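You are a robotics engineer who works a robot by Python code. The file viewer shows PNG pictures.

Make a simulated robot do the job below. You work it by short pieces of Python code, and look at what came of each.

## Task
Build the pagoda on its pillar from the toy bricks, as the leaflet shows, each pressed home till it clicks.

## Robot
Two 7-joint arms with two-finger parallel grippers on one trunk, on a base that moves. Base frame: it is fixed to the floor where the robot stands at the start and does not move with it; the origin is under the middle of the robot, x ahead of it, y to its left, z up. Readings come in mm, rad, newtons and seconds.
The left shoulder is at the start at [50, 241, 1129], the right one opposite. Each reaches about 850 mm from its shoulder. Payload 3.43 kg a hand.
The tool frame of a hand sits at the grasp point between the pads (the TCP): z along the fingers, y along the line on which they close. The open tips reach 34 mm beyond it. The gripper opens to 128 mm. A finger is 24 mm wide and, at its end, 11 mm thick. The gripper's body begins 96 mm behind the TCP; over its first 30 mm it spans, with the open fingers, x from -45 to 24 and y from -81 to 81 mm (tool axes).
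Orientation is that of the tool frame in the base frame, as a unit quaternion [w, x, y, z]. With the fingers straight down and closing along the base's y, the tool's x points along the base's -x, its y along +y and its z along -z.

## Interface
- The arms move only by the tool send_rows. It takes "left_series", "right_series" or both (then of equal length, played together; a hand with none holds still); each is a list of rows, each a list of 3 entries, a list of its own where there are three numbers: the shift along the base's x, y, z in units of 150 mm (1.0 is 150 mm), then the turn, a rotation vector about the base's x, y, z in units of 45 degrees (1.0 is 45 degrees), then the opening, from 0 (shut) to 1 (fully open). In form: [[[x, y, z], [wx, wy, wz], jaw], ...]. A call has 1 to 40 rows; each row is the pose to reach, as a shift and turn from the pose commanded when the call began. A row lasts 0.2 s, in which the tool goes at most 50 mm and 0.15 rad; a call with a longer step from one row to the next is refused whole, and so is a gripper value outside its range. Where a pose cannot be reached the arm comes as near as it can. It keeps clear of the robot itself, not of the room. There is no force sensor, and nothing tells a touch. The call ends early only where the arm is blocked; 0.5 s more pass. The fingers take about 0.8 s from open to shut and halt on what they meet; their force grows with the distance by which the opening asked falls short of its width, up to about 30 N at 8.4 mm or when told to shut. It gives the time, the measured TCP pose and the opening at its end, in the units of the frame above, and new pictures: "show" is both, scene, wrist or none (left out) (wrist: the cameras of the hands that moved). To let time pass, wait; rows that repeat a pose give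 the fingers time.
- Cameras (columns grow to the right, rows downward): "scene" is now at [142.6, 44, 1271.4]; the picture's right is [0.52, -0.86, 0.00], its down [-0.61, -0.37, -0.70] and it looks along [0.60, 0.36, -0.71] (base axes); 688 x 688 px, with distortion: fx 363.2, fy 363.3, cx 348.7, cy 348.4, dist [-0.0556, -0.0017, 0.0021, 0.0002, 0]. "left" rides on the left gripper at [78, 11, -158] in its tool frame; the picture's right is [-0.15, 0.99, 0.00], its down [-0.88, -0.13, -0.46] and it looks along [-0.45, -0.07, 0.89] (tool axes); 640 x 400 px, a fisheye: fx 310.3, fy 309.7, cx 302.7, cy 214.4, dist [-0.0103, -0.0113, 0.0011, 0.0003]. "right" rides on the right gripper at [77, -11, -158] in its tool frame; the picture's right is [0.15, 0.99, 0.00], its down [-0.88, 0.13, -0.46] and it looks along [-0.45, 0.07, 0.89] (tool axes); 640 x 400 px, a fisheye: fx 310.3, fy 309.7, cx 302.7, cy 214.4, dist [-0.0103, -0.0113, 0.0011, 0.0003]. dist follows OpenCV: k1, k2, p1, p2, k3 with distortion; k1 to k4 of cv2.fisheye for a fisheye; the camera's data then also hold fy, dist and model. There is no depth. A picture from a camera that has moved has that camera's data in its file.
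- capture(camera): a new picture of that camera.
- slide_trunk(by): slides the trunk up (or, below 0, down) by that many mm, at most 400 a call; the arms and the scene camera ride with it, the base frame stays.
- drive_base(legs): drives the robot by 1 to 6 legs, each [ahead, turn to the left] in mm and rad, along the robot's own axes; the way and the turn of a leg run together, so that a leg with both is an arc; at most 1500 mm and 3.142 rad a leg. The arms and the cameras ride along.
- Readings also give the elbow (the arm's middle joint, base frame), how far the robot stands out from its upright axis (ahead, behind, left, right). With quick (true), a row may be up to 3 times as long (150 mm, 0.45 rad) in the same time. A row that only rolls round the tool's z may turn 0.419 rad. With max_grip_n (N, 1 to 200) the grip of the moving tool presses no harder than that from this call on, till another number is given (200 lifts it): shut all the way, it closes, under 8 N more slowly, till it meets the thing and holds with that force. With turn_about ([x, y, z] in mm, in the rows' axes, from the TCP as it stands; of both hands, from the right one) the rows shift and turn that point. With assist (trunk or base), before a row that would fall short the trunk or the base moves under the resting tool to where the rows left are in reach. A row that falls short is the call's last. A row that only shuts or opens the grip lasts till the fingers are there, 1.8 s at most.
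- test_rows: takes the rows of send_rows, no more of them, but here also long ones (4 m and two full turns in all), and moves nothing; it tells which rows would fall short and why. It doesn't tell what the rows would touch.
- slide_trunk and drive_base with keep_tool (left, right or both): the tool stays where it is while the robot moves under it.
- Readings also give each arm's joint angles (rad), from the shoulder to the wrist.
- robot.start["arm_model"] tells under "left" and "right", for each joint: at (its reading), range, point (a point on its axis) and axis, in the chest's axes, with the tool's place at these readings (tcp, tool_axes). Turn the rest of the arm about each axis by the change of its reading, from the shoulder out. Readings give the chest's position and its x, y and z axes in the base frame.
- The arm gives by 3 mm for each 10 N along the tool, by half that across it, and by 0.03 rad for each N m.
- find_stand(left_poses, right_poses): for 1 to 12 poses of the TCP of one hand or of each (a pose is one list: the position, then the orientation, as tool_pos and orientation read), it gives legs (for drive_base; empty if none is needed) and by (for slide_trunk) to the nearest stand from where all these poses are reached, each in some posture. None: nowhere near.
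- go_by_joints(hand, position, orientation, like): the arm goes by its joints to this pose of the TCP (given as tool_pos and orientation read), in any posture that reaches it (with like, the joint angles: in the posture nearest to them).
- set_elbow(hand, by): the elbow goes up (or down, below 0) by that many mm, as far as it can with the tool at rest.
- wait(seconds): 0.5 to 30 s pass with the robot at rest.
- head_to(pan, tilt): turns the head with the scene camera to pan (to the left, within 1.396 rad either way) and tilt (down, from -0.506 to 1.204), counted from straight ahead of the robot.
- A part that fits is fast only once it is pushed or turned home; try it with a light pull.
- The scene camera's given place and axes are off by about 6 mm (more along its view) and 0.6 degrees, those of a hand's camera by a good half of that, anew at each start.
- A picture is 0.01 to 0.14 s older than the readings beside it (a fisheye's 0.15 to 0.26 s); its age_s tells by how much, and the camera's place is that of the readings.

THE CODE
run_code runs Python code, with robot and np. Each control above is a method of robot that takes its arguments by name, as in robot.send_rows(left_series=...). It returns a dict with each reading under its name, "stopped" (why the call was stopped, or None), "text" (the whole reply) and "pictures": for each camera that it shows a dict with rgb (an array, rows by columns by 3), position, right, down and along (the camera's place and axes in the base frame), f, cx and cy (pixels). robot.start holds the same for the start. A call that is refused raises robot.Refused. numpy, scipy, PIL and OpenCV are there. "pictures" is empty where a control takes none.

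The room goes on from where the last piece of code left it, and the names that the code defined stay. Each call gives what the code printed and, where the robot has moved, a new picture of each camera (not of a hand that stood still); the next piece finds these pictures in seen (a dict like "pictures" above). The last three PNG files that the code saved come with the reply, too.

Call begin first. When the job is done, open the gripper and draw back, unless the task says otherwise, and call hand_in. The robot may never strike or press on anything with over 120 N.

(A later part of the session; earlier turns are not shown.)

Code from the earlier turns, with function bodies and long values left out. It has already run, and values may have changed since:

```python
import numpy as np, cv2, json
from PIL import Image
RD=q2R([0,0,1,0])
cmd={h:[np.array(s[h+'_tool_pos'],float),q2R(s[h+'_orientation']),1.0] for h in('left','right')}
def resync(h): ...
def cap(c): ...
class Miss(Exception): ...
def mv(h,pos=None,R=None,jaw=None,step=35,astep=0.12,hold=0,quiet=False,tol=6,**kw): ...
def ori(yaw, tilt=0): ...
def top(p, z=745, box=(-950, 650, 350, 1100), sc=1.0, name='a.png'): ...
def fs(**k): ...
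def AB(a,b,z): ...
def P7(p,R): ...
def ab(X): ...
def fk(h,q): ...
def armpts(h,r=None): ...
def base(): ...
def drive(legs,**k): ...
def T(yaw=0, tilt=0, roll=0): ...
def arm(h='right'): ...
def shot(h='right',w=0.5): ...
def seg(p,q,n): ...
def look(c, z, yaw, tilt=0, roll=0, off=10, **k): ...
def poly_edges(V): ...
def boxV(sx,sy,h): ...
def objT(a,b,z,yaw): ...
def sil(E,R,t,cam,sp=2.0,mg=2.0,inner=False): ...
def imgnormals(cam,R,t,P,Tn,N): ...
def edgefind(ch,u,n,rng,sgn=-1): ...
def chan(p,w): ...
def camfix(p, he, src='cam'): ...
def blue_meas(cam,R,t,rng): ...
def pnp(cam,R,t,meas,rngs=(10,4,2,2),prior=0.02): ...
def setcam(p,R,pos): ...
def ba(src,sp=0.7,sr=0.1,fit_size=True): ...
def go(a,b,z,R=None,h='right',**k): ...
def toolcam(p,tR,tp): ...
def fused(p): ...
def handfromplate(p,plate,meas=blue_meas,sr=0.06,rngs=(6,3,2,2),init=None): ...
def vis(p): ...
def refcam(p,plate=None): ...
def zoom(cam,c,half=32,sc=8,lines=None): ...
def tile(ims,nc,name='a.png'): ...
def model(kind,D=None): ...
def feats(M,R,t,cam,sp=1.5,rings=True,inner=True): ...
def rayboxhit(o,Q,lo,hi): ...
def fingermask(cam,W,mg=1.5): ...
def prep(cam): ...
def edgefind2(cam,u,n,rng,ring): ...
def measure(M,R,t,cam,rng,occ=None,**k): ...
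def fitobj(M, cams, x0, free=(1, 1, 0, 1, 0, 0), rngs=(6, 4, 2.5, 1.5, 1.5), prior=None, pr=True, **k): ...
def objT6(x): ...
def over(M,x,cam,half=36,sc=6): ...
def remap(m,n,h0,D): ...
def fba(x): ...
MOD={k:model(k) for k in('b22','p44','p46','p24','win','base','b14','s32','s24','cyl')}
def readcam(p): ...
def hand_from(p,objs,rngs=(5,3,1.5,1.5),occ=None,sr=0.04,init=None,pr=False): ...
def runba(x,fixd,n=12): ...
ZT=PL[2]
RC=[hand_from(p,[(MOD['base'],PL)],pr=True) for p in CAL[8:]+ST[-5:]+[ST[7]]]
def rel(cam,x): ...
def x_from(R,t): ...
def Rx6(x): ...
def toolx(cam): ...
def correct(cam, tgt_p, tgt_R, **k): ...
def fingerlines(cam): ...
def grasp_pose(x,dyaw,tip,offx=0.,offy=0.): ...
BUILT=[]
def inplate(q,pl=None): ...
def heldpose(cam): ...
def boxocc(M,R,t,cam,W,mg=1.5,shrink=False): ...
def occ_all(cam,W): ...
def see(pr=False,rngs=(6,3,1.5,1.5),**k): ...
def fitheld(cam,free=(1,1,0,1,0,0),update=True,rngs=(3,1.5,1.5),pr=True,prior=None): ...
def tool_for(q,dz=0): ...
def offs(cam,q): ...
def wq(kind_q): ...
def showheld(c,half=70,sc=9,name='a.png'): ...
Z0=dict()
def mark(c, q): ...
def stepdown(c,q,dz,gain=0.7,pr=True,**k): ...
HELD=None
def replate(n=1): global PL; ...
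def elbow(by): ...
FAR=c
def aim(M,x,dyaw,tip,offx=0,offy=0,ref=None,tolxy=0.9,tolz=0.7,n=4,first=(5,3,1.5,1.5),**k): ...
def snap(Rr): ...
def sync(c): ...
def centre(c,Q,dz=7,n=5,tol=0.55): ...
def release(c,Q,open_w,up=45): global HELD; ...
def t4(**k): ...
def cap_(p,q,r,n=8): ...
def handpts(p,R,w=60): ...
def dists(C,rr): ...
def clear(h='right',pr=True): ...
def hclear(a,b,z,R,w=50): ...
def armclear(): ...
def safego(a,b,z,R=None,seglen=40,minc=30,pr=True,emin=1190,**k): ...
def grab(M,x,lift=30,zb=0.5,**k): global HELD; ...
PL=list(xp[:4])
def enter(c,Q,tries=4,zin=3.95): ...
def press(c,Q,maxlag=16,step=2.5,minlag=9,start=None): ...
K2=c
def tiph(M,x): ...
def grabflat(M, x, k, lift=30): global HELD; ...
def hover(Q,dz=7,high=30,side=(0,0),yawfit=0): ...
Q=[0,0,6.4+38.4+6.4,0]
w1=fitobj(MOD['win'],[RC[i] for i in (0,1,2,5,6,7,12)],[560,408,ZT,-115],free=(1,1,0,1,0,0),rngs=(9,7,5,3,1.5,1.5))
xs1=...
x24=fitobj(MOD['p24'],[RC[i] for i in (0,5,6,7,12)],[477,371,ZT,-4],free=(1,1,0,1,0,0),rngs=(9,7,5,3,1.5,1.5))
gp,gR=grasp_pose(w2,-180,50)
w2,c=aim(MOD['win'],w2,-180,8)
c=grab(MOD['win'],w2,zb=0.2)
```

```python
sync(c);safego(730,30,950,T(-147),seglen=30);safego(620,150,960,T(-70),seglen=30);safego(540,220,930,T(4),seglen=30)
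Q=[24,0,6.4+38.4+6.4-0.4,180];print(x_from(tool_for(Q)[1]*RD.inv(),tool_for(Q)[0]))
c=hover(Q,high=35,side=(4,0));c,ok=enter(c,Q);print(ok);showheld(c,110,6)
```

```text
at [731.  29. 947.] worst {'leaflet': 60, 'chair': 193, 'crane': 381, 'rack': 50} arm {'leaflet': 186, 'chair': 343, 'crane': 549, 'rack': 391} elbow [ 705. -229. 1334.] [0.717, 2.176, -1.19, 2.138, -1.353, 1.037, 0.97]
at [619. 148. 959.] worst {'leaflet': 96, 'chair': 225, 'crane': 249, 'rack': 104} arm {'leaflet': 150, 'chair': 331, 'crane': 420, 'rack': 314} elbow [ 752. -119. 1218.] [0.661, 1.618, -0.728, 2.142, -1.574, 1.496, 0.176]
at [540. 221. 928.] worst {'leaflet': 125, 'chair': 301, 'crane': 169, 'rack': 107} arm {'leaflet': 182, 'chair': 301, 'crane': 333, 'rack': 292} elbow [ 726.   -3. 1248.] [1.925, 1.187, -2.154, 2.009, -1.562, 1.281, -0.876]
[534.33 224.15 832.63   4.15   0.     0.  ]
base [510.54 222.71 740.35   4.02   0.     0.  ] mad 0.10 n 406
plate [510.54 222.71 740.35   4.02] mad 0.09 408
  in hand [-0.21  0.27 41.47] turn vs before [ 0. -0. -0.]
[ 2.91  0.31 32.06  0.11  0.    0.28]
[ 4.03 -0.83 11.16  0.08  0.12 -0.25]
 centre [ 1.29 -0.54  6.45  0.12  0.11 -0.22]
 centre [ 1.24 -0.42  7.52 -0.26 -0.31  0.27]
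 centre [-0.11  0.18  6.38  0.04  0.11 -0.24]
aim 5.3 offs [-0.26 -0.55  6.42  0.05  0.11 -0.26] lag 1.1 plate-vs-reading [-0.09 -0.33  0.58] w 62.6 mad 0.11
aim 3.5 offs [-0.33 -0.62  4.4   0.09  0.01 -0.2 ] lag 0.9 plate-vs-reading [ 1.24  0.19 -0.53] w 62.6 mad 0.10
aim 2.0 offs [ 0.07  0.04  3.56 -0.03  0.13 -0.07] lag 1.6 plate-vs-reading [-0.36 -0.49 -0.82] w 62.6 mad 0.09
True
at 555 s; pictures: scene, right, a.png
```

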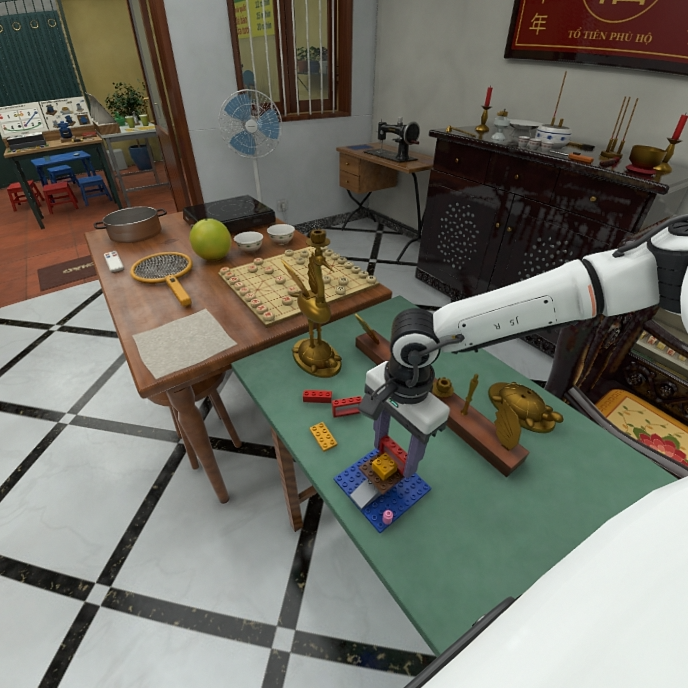

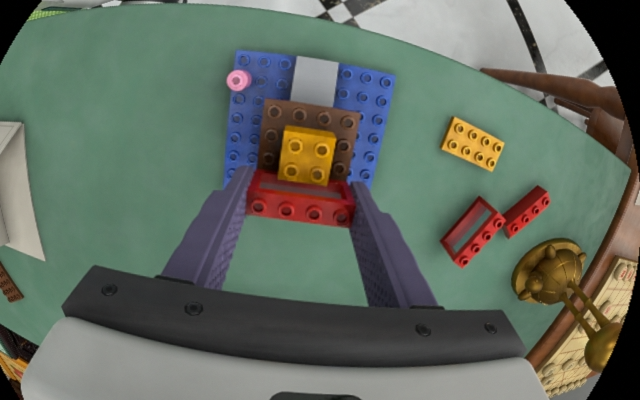

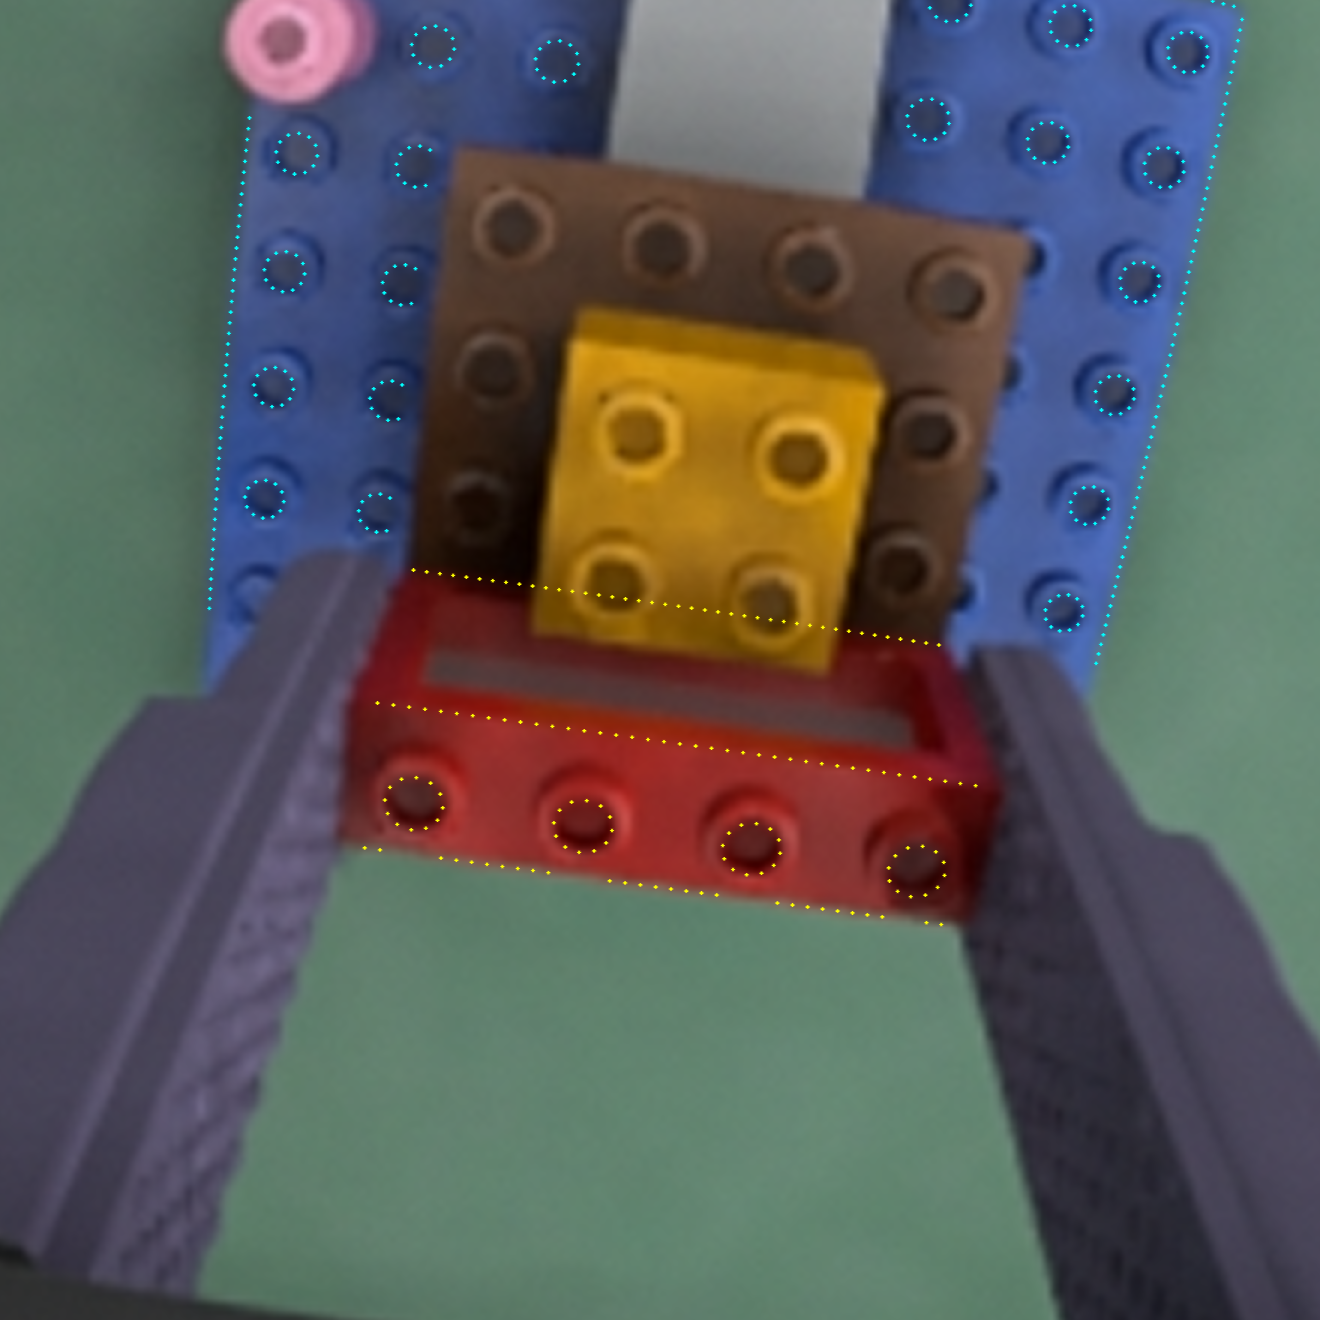

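```python
def occ_but(i,held=True):
    def f(cam,W):
        m=np.zeros(len(W),bool)
        if HELD and held: m|=boxocc(HELD['M'],*heldpose(cam),cam,W,mg=1)
        for j,(M,q) in enumerate(BUILT):
            if j!=i: m|=boxocc(M,*Rx6(inplate(q)),cam,W,mg=0.1) if q[2]<=BUILT[i][1][2] and False else (boxocc(M,*Rx6(inplate(q)),cam,W,mg=1) if q[2]>BUILT[i][1][2]+0.1 else False)
        return m
    return f
def watch(c,i):
    M,q=BUILT[i];x0=inplate(q);x0[2]-=0.4;x=fitobj(M,[c],x0,free=(1,1,0,1,0,0),rngs=(2,1.5),occ=occ_but(i),pr=False);return (x-x0)[[0,1,3]]
def press(c,Q,maxlag=16,step=2.5,minlag=9,w=None):
    o=offs(c,Q);z0=o[2];dz=cmd['right'][0][2]-Z0['off'];hist=[];w0=watch(c,w) if w is not None else None
    while True:
        dz-=step;c=stepdown(c,Q,dz,gain=0);o=offs(c,Q);hist.append(o[2]);lag=o[2]-dz
        if w is not None:
            d=watch(c,w)-w0;print('      watched part moved',d)
            if np.abs(d[:2]).max()>0.8: print('TILT');return c,False
        if len(hist)>=3 and hist[-3]-hist[-1]<0.18 and z0-o[2]>2.6 and lag>minlag: print('home; travel %.2f'%(z0-o[2]));return c,True
        if lag>maxlag or o[2]<-1.5: print('limit; travel %.2f'%(z0-o[2]));return c,False
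c,ok=press(c,Q,maxlag=8,step=1.2,minlag=6.5,w=5);showheld(c,110,6)
```

```text
aim 0.8 offs [ 0.06 -0.03  3.43  0.02  0.11 -0.06] lag 2.6 plate-vs-reading [0.54 0.1  0.28] w 62.6 mad 0.09
      watched part moved [-0.02 -0.12 -0.01]
aim -0.4 offs [ 0.04 -0.07  3.28  0.09 -0.01 -0.07] lag 3.7 plate-vs-reading [0.56 0.16 0.2 ] w 62.6 mad 0.09
      watched part moved [-0.03 -0.16 -0.07]
aim -1.6 offs [ 0.03 -0.03  3.09  0.09 -0.06 -0.06] lag 4.7 plate-vs-reading [ 0.94  0.38 -0.54] w 62.6 mad 0.09
      watched part moved [-0.02 -0.12 -0.  ]
aim -2.8 offs [ 0.03 -0.05  2.68  0.16 -0.08 -0.07] lag 5.5 plate-vs-reading [0.64 0.53 0.14] w 62.6 mad 0.09
      watched part moved [-0.02 -0.16  0.08]
aim -4.0 offs [ 0.07 -0.1   0.53  0.16 -0.   -0.07] lag 4.5 plate-vs-reading [-0.18  0.73 -0.67] w 62.6 mad 0.09
      watched part moved [ 0.02 -0.2  -0.04]
aim -5.2 offs [ 0.08 -0.06  0.34  0.08  0.   -0.07] lag 5.5 plate-vs-reading [-0.24  0.7  -0.63] w 62.6 mad 0.10
      watched part moved [ 0.04 -0.14  0.03]
aim -6.4 offs [ 0.05  0.04  0.26 -0.1  -0.05 -0.05] lag 6.7 plate-vs-reading [-0.3   0.28 -0.49] w 62.6 mad 0.10
      watched part moved [-0.01 -0.06 -0.  ]
aim -7.6 offs [ 0.01  0.08  0.2  -0.18  0.01 -0.04] lag 7.8 plate-vs-reading [-0.32  0.27 -0.55] w 62.6 mad 0.11
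      watched part moved [-0.01 -0.02  0.04]
home; travel 3.36
at 562 s; pictures: scene, right, a.png
```

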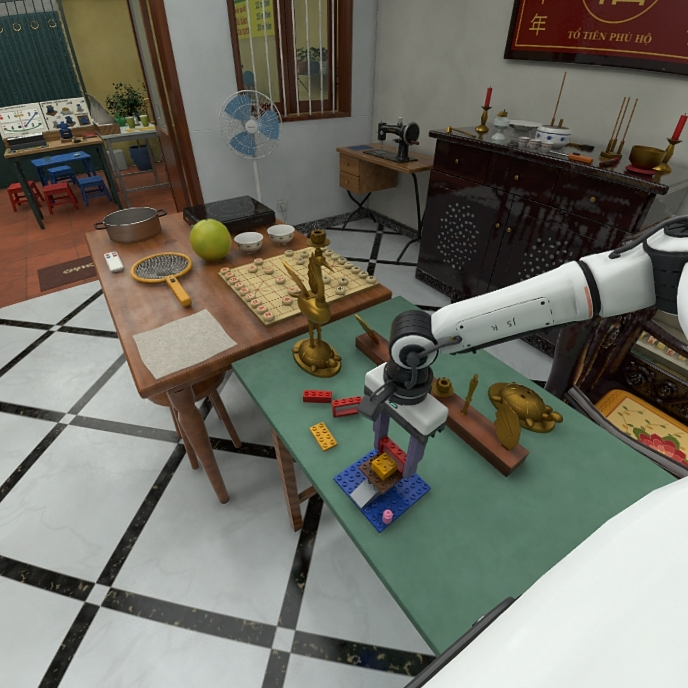

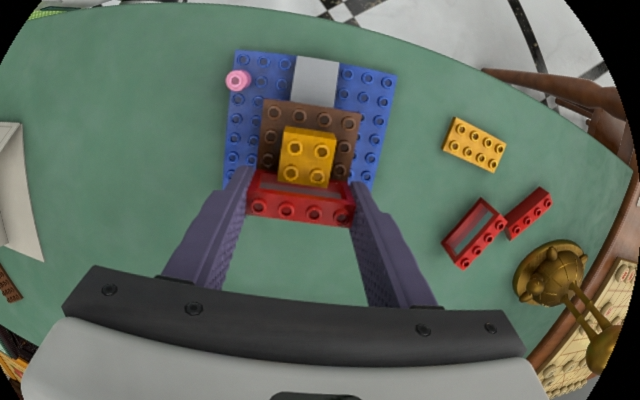

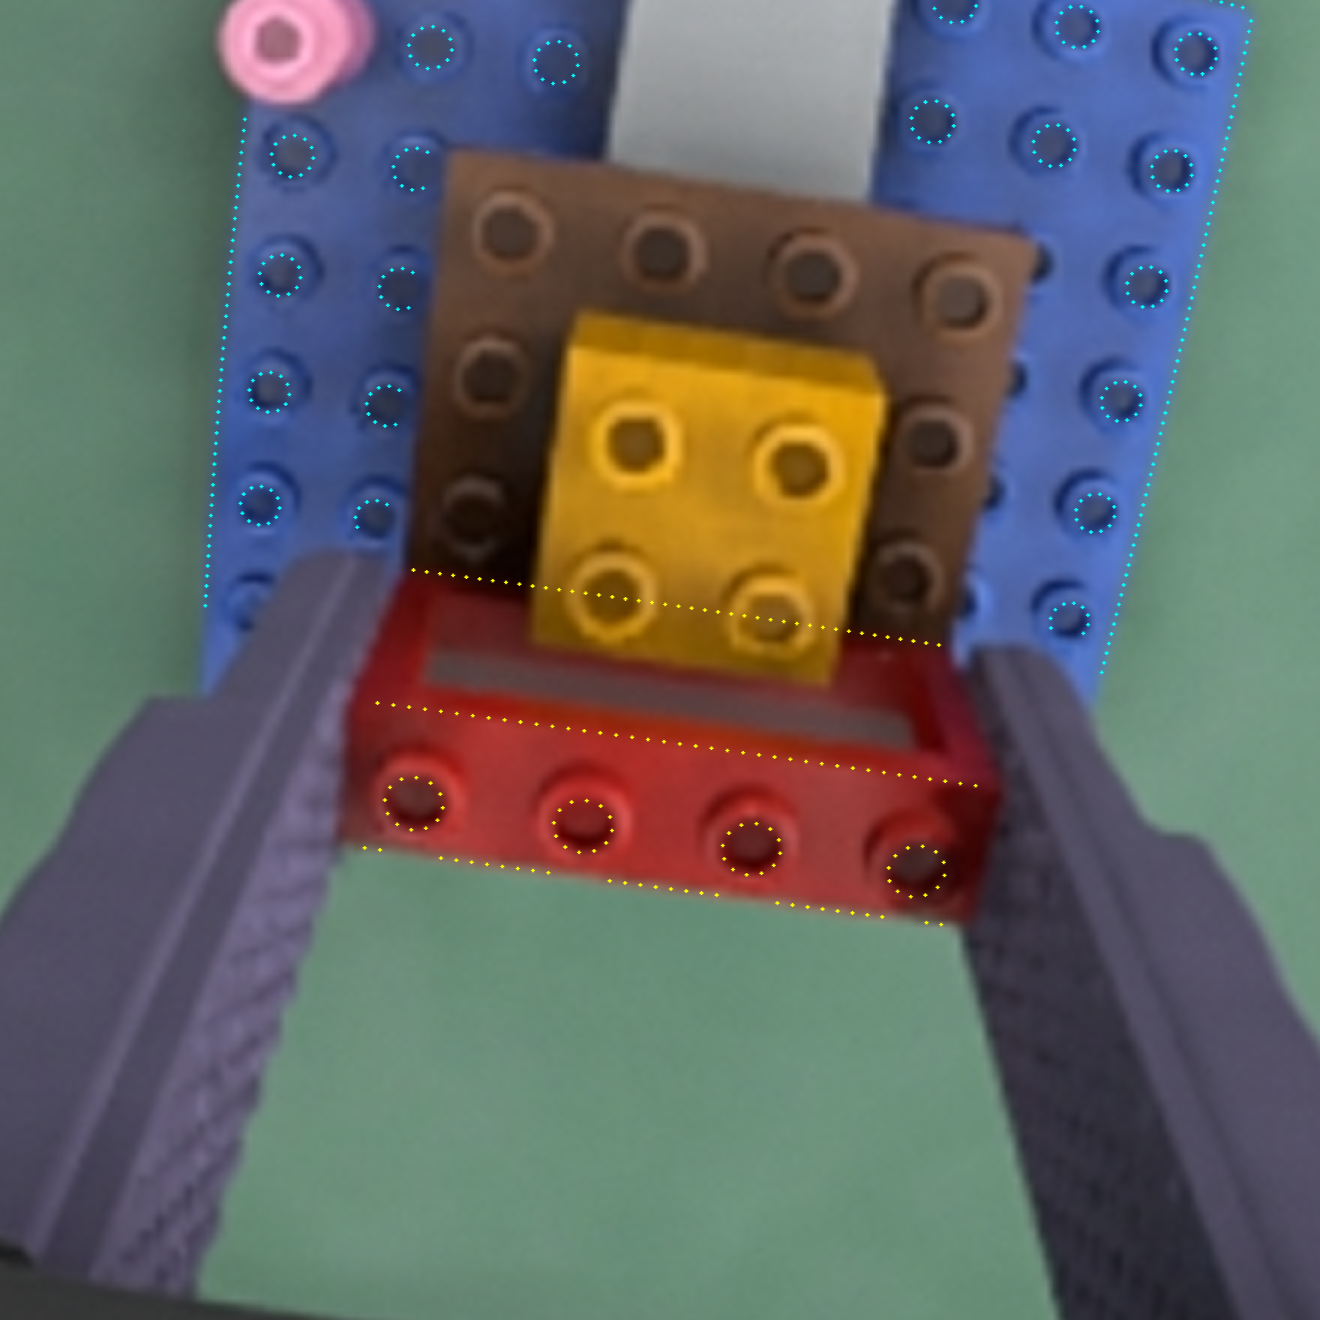

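```python
c=release(c,Q,80,up=70)
safego(530,260,950,T(68.5))
drive([[70,0]]);sync(readcam(shot()));clear()
safego(545,385,930,T(68.5))
safego(w1[0],w1[1],870,T(68.5),seglen=30)
c=readcam(shot());w1=fitobj(MOD['win'],[c],w1,rngs=(5,3,1.5,1.5))
Image.fromarray(over(MOD['win'],w1,c,70,8)).save('b.png')
gp,gR=grasp_pose(w1,180,50);sync(c);safego(*ab(gp),gR,seglen=30)
w1,c=aim(MOD['win'],w1,180,48,tolxy=1.5,tolz=3);clear()
```

```text
aim -0.6 offs [ 0.05 -0.01  0.15  0.01  0.18 -0.01] lag 0.7 plate-vs-reading [ 1.52 -0.51 -0.45] w 62.6 mad 0.09
base [511.64 222.27 740.35   3.88   0.     0.  ] mad 0.12 n 446
at [531. 261. 951.] worst {'leaflet': 183, 'chair': 297, 'crane': 160, 'rack': 151} arm {'leaflet': 194, 'chair': 303, 'crane': 306, 'rack': 304} elbow [ 710.   28. 1252.] [1.843, 1.08, -2.009, 1.859, -1.501, 1.346, -2.051]
base(a,b),heading (array([ 199.48, -101.69]), np.float64(88.93454403673134)) None []
clear {'leaflet': 218, 'chair': 282, 'crane': 131, 'rack': 158} elbow [ 711.   98. 1251.] q [1.843, 1.08, -2.009, 1.857, -1.501, 1.346, -2.049]
at [544. 383. 929.] worst {'leaflet': 222, 'chair': 287, 'crane': 75, 'rack': 131} arm {'leaflet': 226, 'chair': 294, 'crane': 196, 'rack': 286} elbow [ 689.  132. 1243.] [1.751, 0.956, -1.986, 1.597, -1.466, 1.302, -2.185]
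at [554. 401. 870.] worst {'leaflet': 223, 'chair': 293, 'crane': 52, 'rack': 109} arm {'leaflet': 223, 'chair': 295, 'crane': 158, 'rack': 248} elbow [ 677.  149. 1216.] [1.613, 0.894, -1.993, 1.454, -1.492, 1.185, -2.251]
win [ 555.6   401.    740.35 -111.81    0.      0.  ] mad 0.16 n 237
at [554. 400. 825.] worst {'leaflet': 219, 'chair': 294, 'crane': 42, 'rack': 80} arm {'leaflet': 219, 'chair': 296, 'crane': 139, 'rack': 219} elbow [ 669.  157. 1196.] [1.517, 0.855, -2.0, 1.388, -1.513, 1.103, -2.246]
 obj [ 555.64  400.53  740.35 -111.9 ] to go [ 0.75  0.93 -3.11] [ 0.11 -0.11  0.34]
 obj [ 556.51  400.28  740.35 -111.92] to go [0.07 0.13 0.04] [ 0.04 -0.11 -0.14]
clear {'leaflet': 219, 'chair': 296, 'crane': 39, 'rack': 76} elbow [ 669.  157. 1194.] q [1.51, 0.852, -2.0, 1.381, -1.513, 1.098, -2.258]
at 580 s; pictures: scene, right, left, b.png
```

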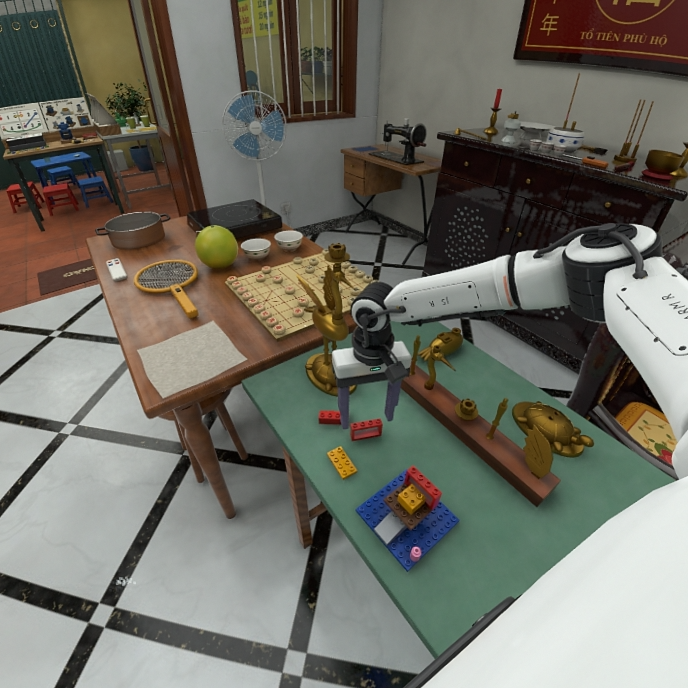

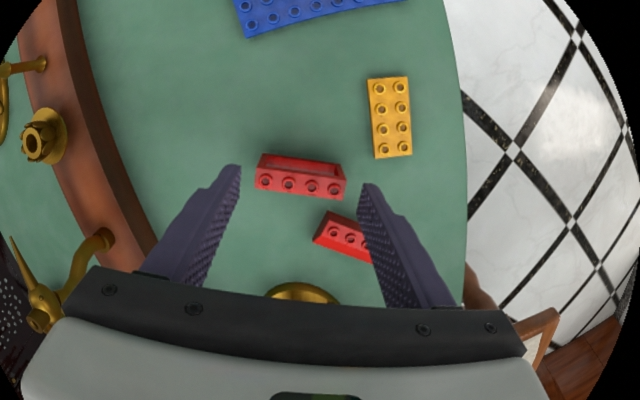

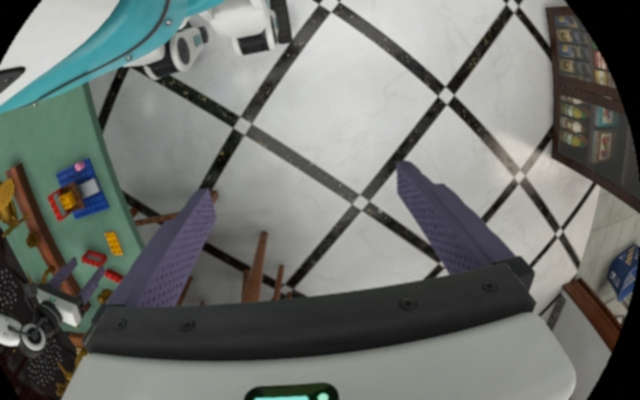

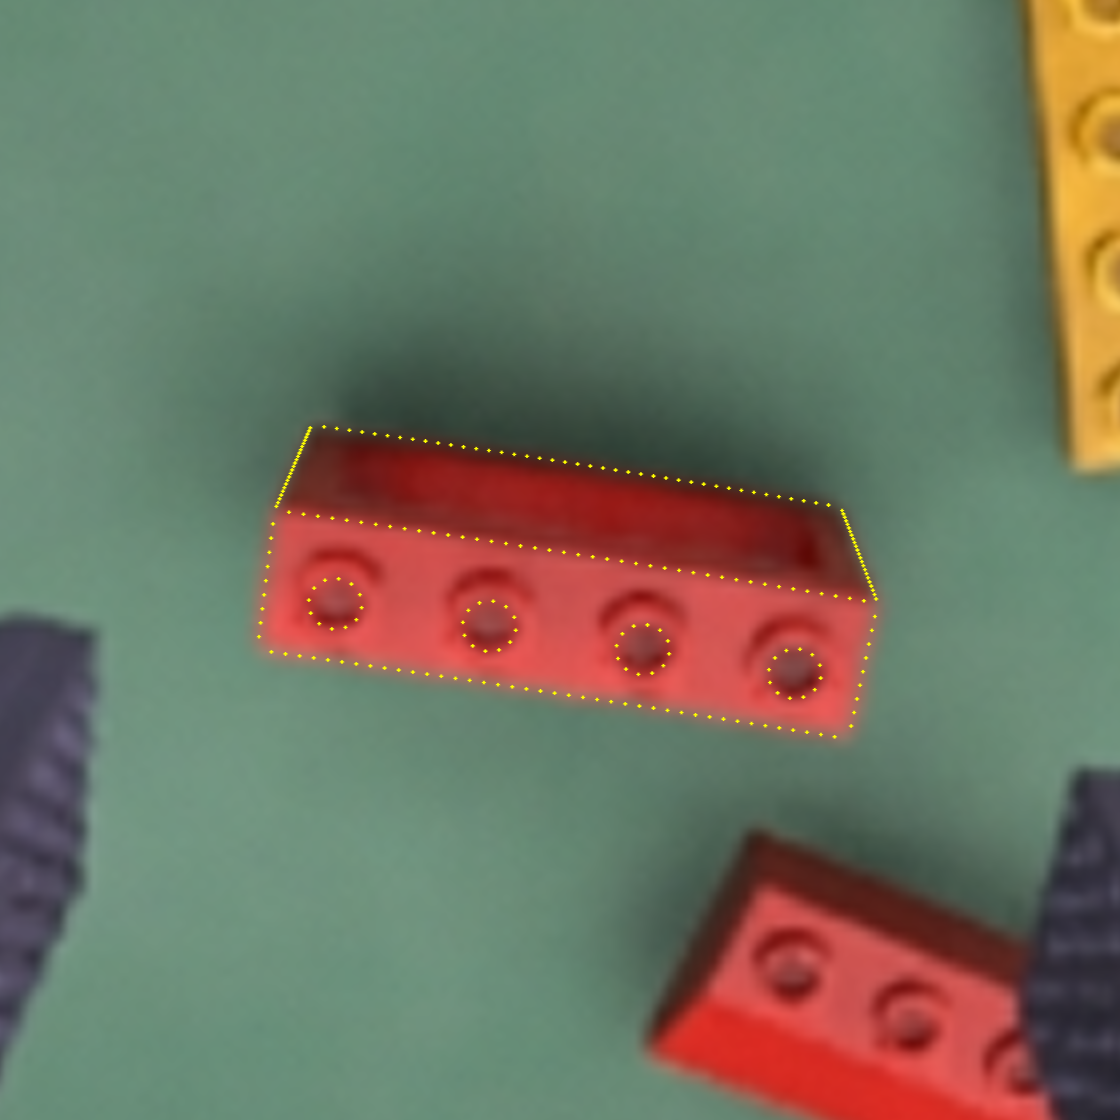

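```python
w1,c=aim(MOD['win'],w1,180,25,tolxy=1.5,tolz=3,n=1)
w1,c=aim(MOD['win'],w1,180,8);clear()
c=grab(MOD['win'],w1,zb=0.3);sync(c)
safego(545,380,860,T(68),seglen=30);safego(530,340,950,T(68),seglen=30)
safego(510,290,950,T(4))
drive([[-70,0]]);sync(readcam(shot()))
Q=[-24,0,6.4+38.4+6.4-0.4,180];print(x_from(tool_for(Q)[1]*RD.inv(),tool_for(Q)[0]))
c=hover(Q,high=50,side=(-4,0));c,ok=enter(c,Q);print(ok);showheld(c,110,6,'b.png')
```

```text
obj [ 556.58  400.27  740.35 -111.94] to go [  0.13   0.11 -23.01] [ 0.04 -0.11 -0.17]
 obj [ 556.    399.57  740.35 -111.83] to go [-0.17 -0.24  0.45] [-0.2   0.17 -0.17]
 obj [ 556.01  399.59  740.35 -111.82] to go [ -0.26  -0.19 -16.65] [-0.2   0.17 -0.15]
 obj [ 555.86  400.15  740.35 -111.78] to go [-0.05 -0.5   0.23] [-0.15  0.13  0.45]
clear {'leaflet': 219, 'chair': 304, 'crane': 38, 'rack': 63} elbow [ 656.  167. 1177.] q [1.443, 0.796, -2.044, 1.299, -1.506, 1.004, -2.265]
width 62.9
win [ 555.6   399.96  740.35 -111.78    0.      0.  ] mad 0.21 n 151
  rel [ 0.46  0.26 41.04]
width 62.9
  in hand [-0.51  0.98 43.03] turn vs before [-0.77 -0.1  -0.36]
  in hand [ 0.76  0.26 40.74] turn vs before [ 0. -0.  0.]
at [544. 381. 860.] worst {'leaflet': 220, 'chair': 289, 'crane': 57, 'rack': 91} arm {'leaflet': 220, 'chair': 289, 'crane': 168, 'rack': 243} elbow [ 683.  142. 1216.] [1.613, 0.922, -2.018, 1.553, -1.536, 1.157, -2.159]
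at [530. 341. 951.] worst {'leaflet': 219, 'chair': 284, 'crane': 85, 'rack': 133} arm {'leaflet': 220, 'chair': 287, 'crane': 238, 'rack': 300} elbow [ 705.  106. 1253.] [1.862, 1.047, -2.025, 1.815, -1.477, 1.342, -2.054]
at [509. 291. 950.] worst {'leaflet': 213, 'chair': 280, 'crane': 114, 'rack': 178} arm {'leaflet': 213, 'chair': 280, 'crane': 272, 'rack': 304} elbow [ 717.   85. 1253.] [1.906, 1.121, -2.061, 2.035, -1.52, 1.346, -0.787]
base(a,b),heading (array([ 198.45, -170.06]), np.float64(88.81995247770517)) None []
[488.47 220.44 831.89   3.88   0.     0.  ]
base [511.83 222.59 740.35   3.92   0.     0.  ] mad 0.11 n 333
plate [511.83 222.59 740.35   3.92] mad 0.12 327
  in hand [ 0.77  0.24 40.74] turn vs before [-0. -0. -0.]
[-3.41  0.67 50.74 -0.04  0.12 -0.12]
[-4.6   0.    8.7   0.08 -0.21  0.12]
 centre [-1.24  0.19  6.55  0.09 -0.17  0.18]
 centre [-0.22 -0.15  6.68 -0.12  0.04 -0.18]
aim 5.3 offs [-0.19 -0.07  6.74 -0.12  0.04 -0.2 ] lag 1.4 plate-vs-reading [ 0.   -0.65  0.07] w 62.9 mad 0.13
aim 3.5 offs [-0.47 -0.06  4.89 -0.13  0.02 -0.3 ] lag 1.4 plate-vs-reading [ 1.71 -0.17 -0.03] w 62.9 mad 0.11
aim 2.0 offs [-0.59 -0.08  4.35 -0.09 -0.02 -0.31] lag 2.4 plate-vs-reading [ 1.37  0.19 -0.59] w 62.9 mad 0.11
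aim 1.0 offs [-0.56 -0.05  4.14 -0.04  0.08 -0.3 ] lag 3.1 plate-vs-reading [ 1.38  0.13 -0.48] w 62.9 mad 0.13
aim 7.0 offs [ 0.87 -0.15  3.84 -0.1   0.02 -0.31] lag -3.2 plate-vs-reading [-0.96  0.43  3.22] w 62.9 mad 0.14
 centre [ 2.45 -0.36  3.47 -0.11 -0.05 -0.31]
 centre [ 4.21 -0.28  2.43 -0.12 -0.01 -0.29]
 centre [-6.5   0.03 18.91 -0.11  0.06 -0.55]
 centre [-0.21 -0.16  6.51  0.16  0.5  -0.05]
 centre [-0.29 -0.13  7.74  0.28 -0.29 -0.1 ]
aim 5.3 offs [-0.37 -0.28  5.48  0.3  -0.34 -0.12] lag 0.2 plate-vs-reading [ 1.58  0.82 -0.1 ] w 62.9 mad 0.13
aim 3.5 offs [-0.46 -0.12  4.45  0.22 -0.15 -0.33] lag 1.0 plate-vs-reading [0.83 1.51 0.48] w 62.9 mad 0.11
aim 2.0 offs [-0.51 -0.15  4.45  0.34 -0.14 -0.29] lag 2.4 plate-vs-reading [0.91 1.55 0.36] w 62.9 mad 0.12
aim 1.0 offs [-0.59 -0.1   4.25  0.32 -0.22 -0.32] lag 3.2 plate-vs-reading [2.39 2.05 0.6 ] w 62.9 mad 0.12
aim 7.0 offs [ 0.82 -0.09  4.14  0.17 -0.29 -0.39] lag -2.9 plate-vs-reading [2.04 2.09 2.34] w 62.9 mad 0.13
 centre [ 2.12  0.    3.72 -0.12 -0.02 -0.36]
 centre [-3.5   0.03 13.34 -0.07  0.08  0.02]
 centre [-0.3  -0.72  7.39 -0.13  0.03 -0.04]
 centre [-2.67  1.63 14.19  0.21 -0.29 -0.  ]
 centre [0.7  0.03 5.76 0.11 0.31 1.65]
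aim 5.3 offs [-0.8  -0.17  3.5   0.29  0.31 -0.28] lag -1.8 plate-vs-reading [4.78 2.48 0.72] w 62.9 mad 0.12
aim 3.5 offs [-0.77 -0.17  2.03  0.42  0.33 -0.31] lag -1.5 plate-vs-reading [4.14 2.61 0.48] w 62.9 mad 0.12
aim 2.0 offs [-0.8  -0.18  1.    0.21  0.11 -0.32] lag -1.0 plate-vs-reading [4.43 2.48 0.43] w 62.9 mad 0.10
aim 1.0 offs [-0.7  -0.1   0.85  0.04  0.32 -0.26] lag -0.1 plate-vs-reading [ 4.98  2.21 -0.04] w 62.9 mad 0.14
aim 7.0 offs [ 6.3  -0.12  1.06  0.13  0.16 -0.14] lag -5.9 plate-vs-reading [ 0.56  1.72 -0.03] w 62.9 mad 0.18
 centre [-0.73 -0.3   0.97  0.2   0.11 -0.29]
 centre [-2.39  1.68  8.57 -0.24 -0.26 -0.32]
 centre [-0.08 -0.11  1.01  0.11  0.19  0.25]
 centre [ 1.65  0.78  7.06 -0.17 -0.13  3.98]
 centre [-1.96  1.72  8.92 -0.23 -0.02 -0.36]
aim 5.3 offs [-2.87 -4.72 17.24 -0.23 -0.04 -0.06] lag 11.9 plate-vs-reading [ 6.42  2.55 -4.05] w 62.9 mad 0.37
aim 3.5 offs [ 6.6   0.09  1.1  -0.19 -0.04 -0.23] lag -2.4 plate-vs-reading [0.48 1.74 9.44] w 62.9 mad 0.14
aim 2.0 offs [-1.85  1.67  9.1  -0.17 -0.   -0.46] lag 7.1 plate-vs-reading [ 5.86  0.72 -0.1 ] w 62.9 mad 0.39
aim 1.0 offs [ 6.59  0.12  1.17 -0.23 -0.07 -0.21] lag 0.2 plate-vs-reading [-0.27  0.73  7.62] w 62.9 mad 0.18
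aim 7.0 offs [-1.73  1.72  8.89 -0.19 -0.05 -0.42] lag 1.9 plate-vs-reading [ 3.37 -2.03  6.33] w 62.9 mad 0.35
 centre [ 0.06 -0.31  0.89  0.13  0.43 -0.35]
 centre [-2.91 -1.44 17.85  0.22 -0.26 -0.27]
 centre [-0.15 -0.37  0.87  0.21 -0.18 -0.32]
 centre [ 3.12  0.25  5.41 -0.22  0.14  3.49]
 centre [-0.97  1.6   8.55 -0.11  0.21 -0.44]
False
at 648 s; pictures: scene, right, left, a.png, b.png
```

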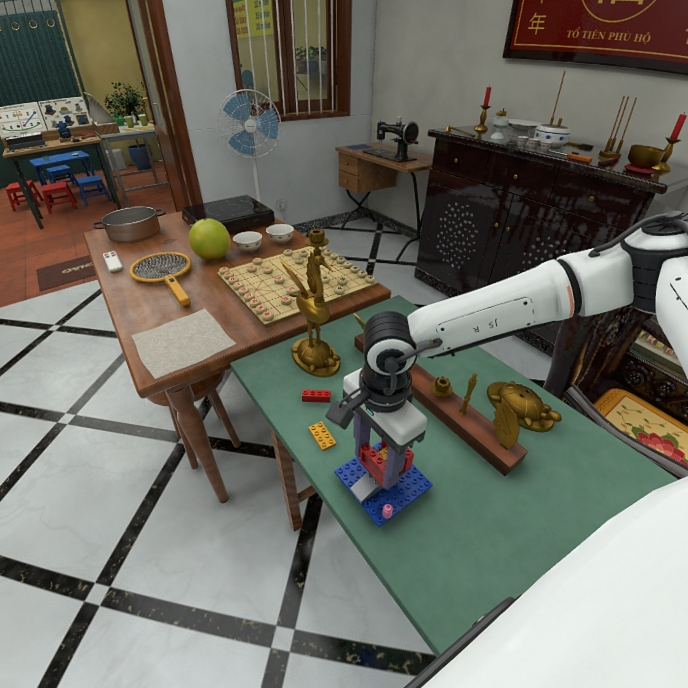

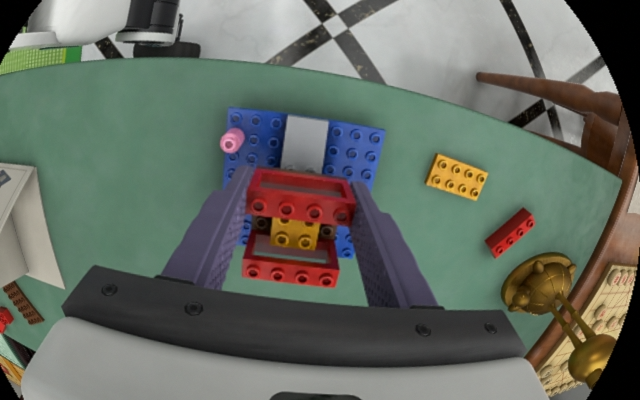

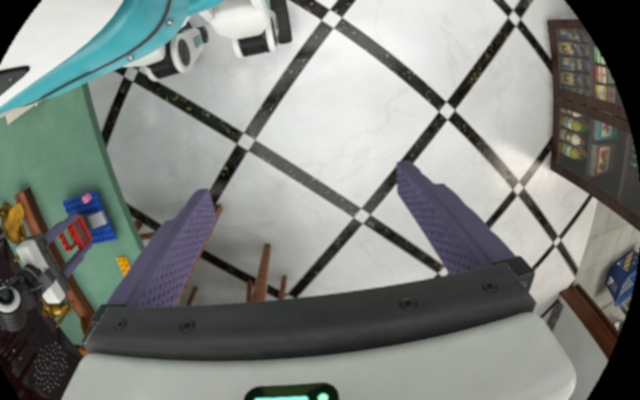

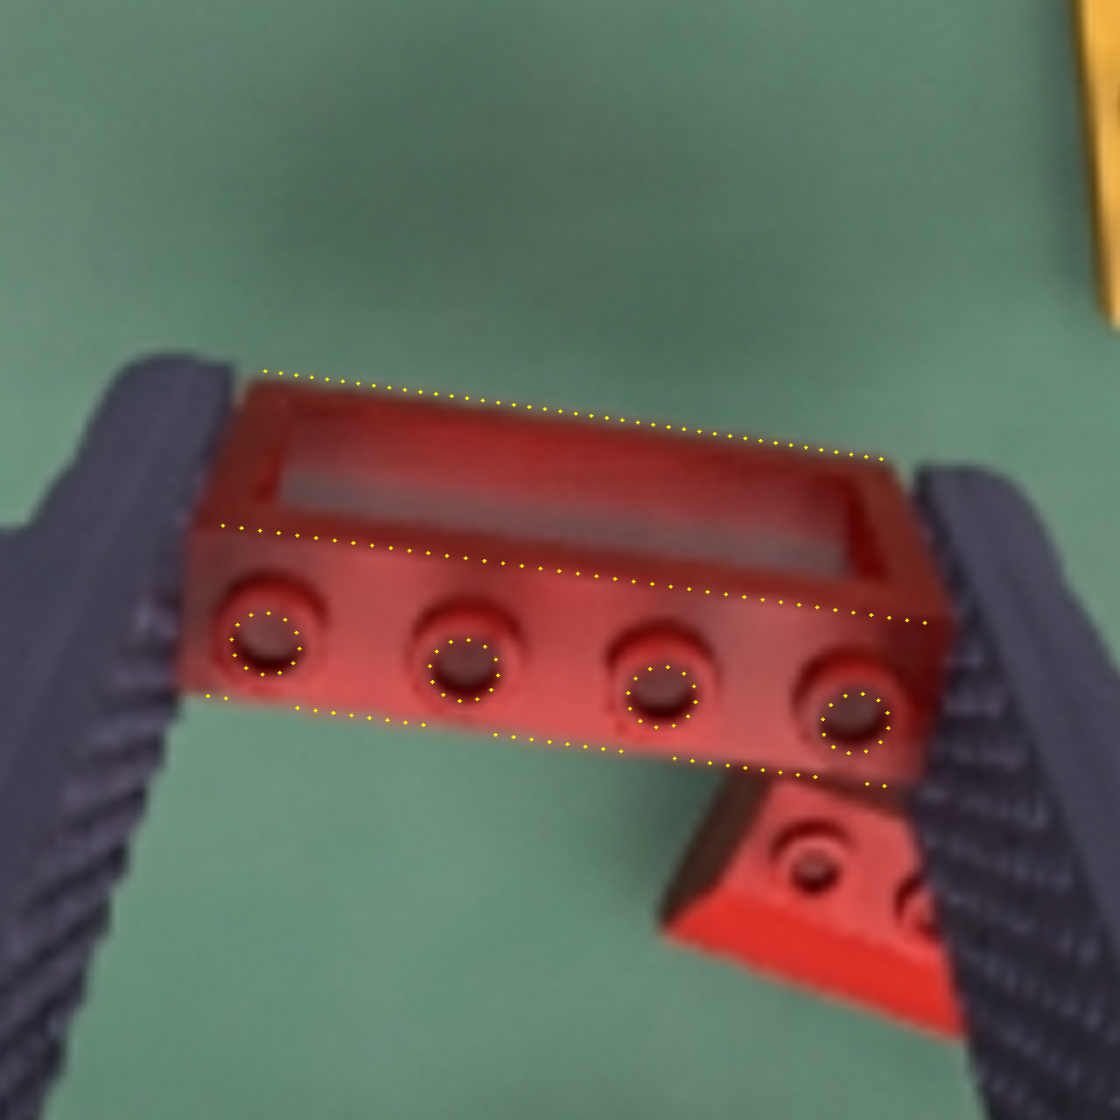

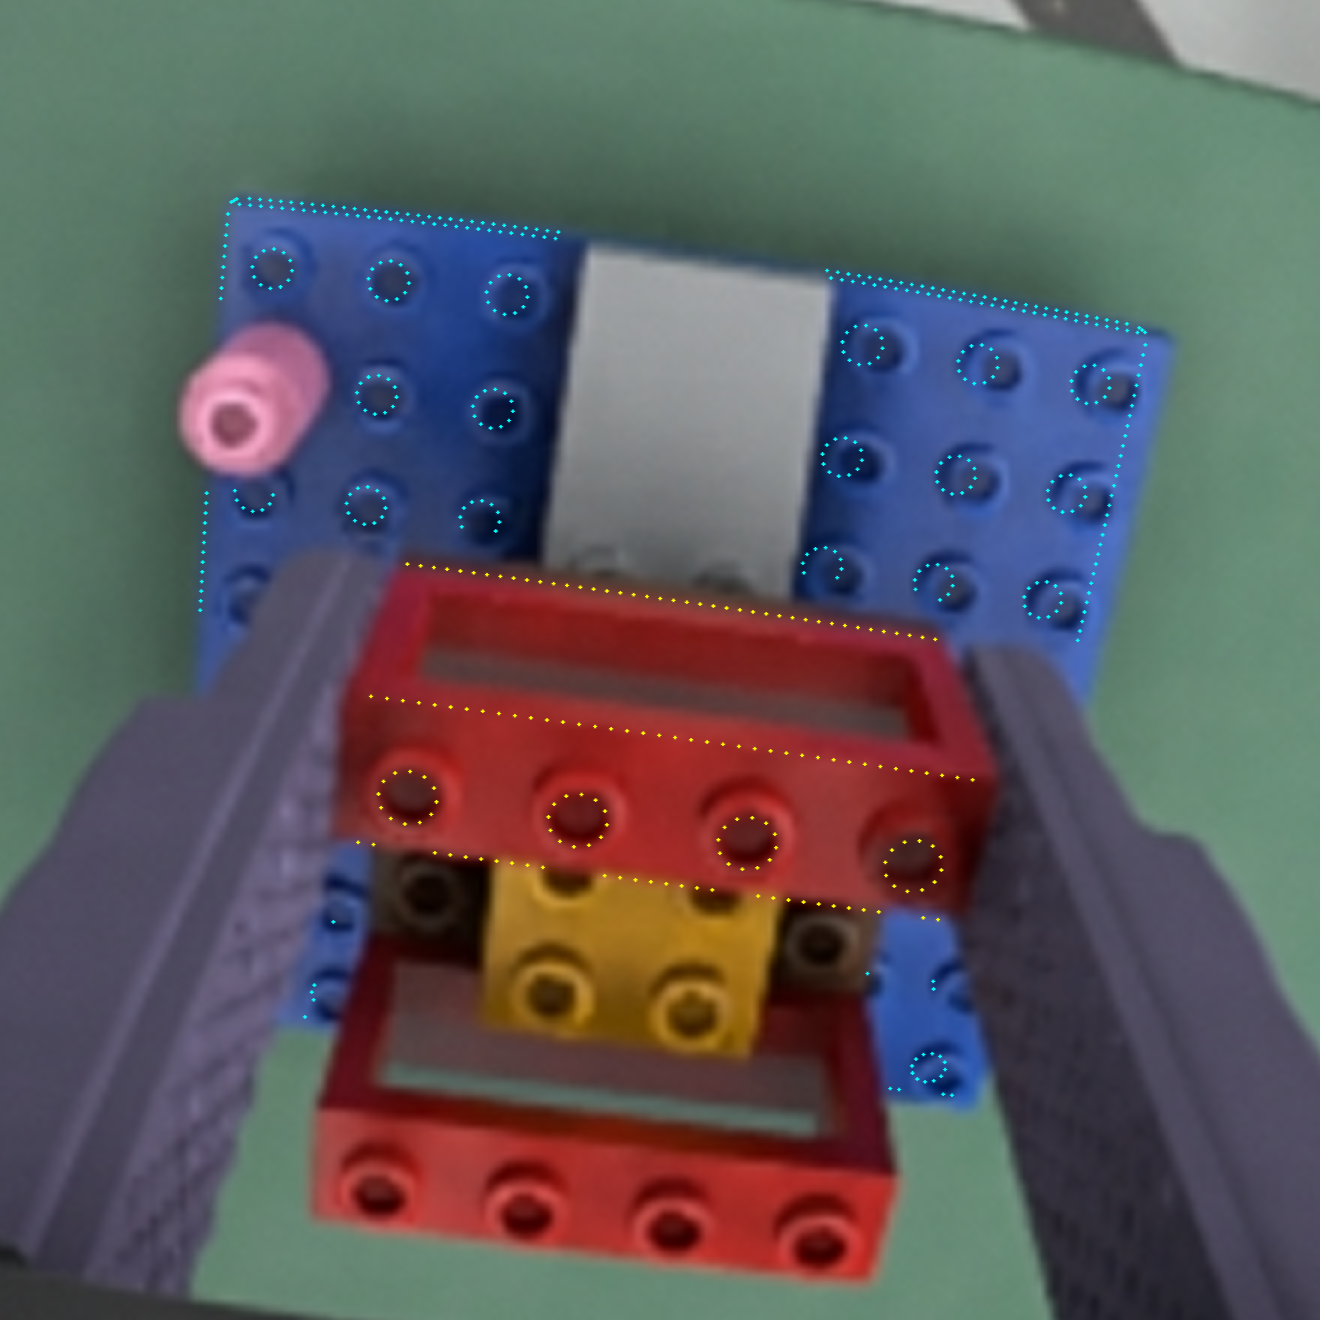

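```python
c=readcam(shot());print('tool',toolx(c),'cmd',ab(cmd['right'][0]))
xw=x_from(*heldpose(c));print('window',xw)
yaw=xw[3]-180 if xw[3]>0 else xw[3]+180
guess=[xw[0]+24.7*np.cos(np.radians(yaw)),xw[1]+24.7*np.sin(np.radians(yaw)),xw[2]-51.7,yaw+0.3]
PLold=list(PL);PL=guess
xp=fitobj(MOD['base'],[c],guess,free=(1,1,1,1,1,1),rngs=(4,2.5,1.5,1.5),occ=occ_all,sp=2);PL=list(xp[:4]);print('table',ZT)
k=hand_from(c,[(MOD['base'],PL)],occ=occ_all,rngs=(2,1.5),init=(c['vR'],c['vp']));print(offs(k,Q));showheld(k,110,6,'b.png')
Ssc=cap('scene');Image.fromarray(zoom(Ssc,AB(*PL[:3]),70,8)).save('a.png')
```

```text
tool [490.55 221.4  847.44   1.47  -0.12   0.21] cmd [491.37 221.44 848.05]
window [ 489.62  221.53  806.7  -178.53   -0.12    0.21]
base [513.17 222.27 754.57   1.73  -0.37   0.96] mad 0.12 n 333
table 740.353990397232
[ 0.27 -0.05  0.78 -0.12  0.21 -0.32]
at 648 s; pictures: scene, b.png, a.png
```

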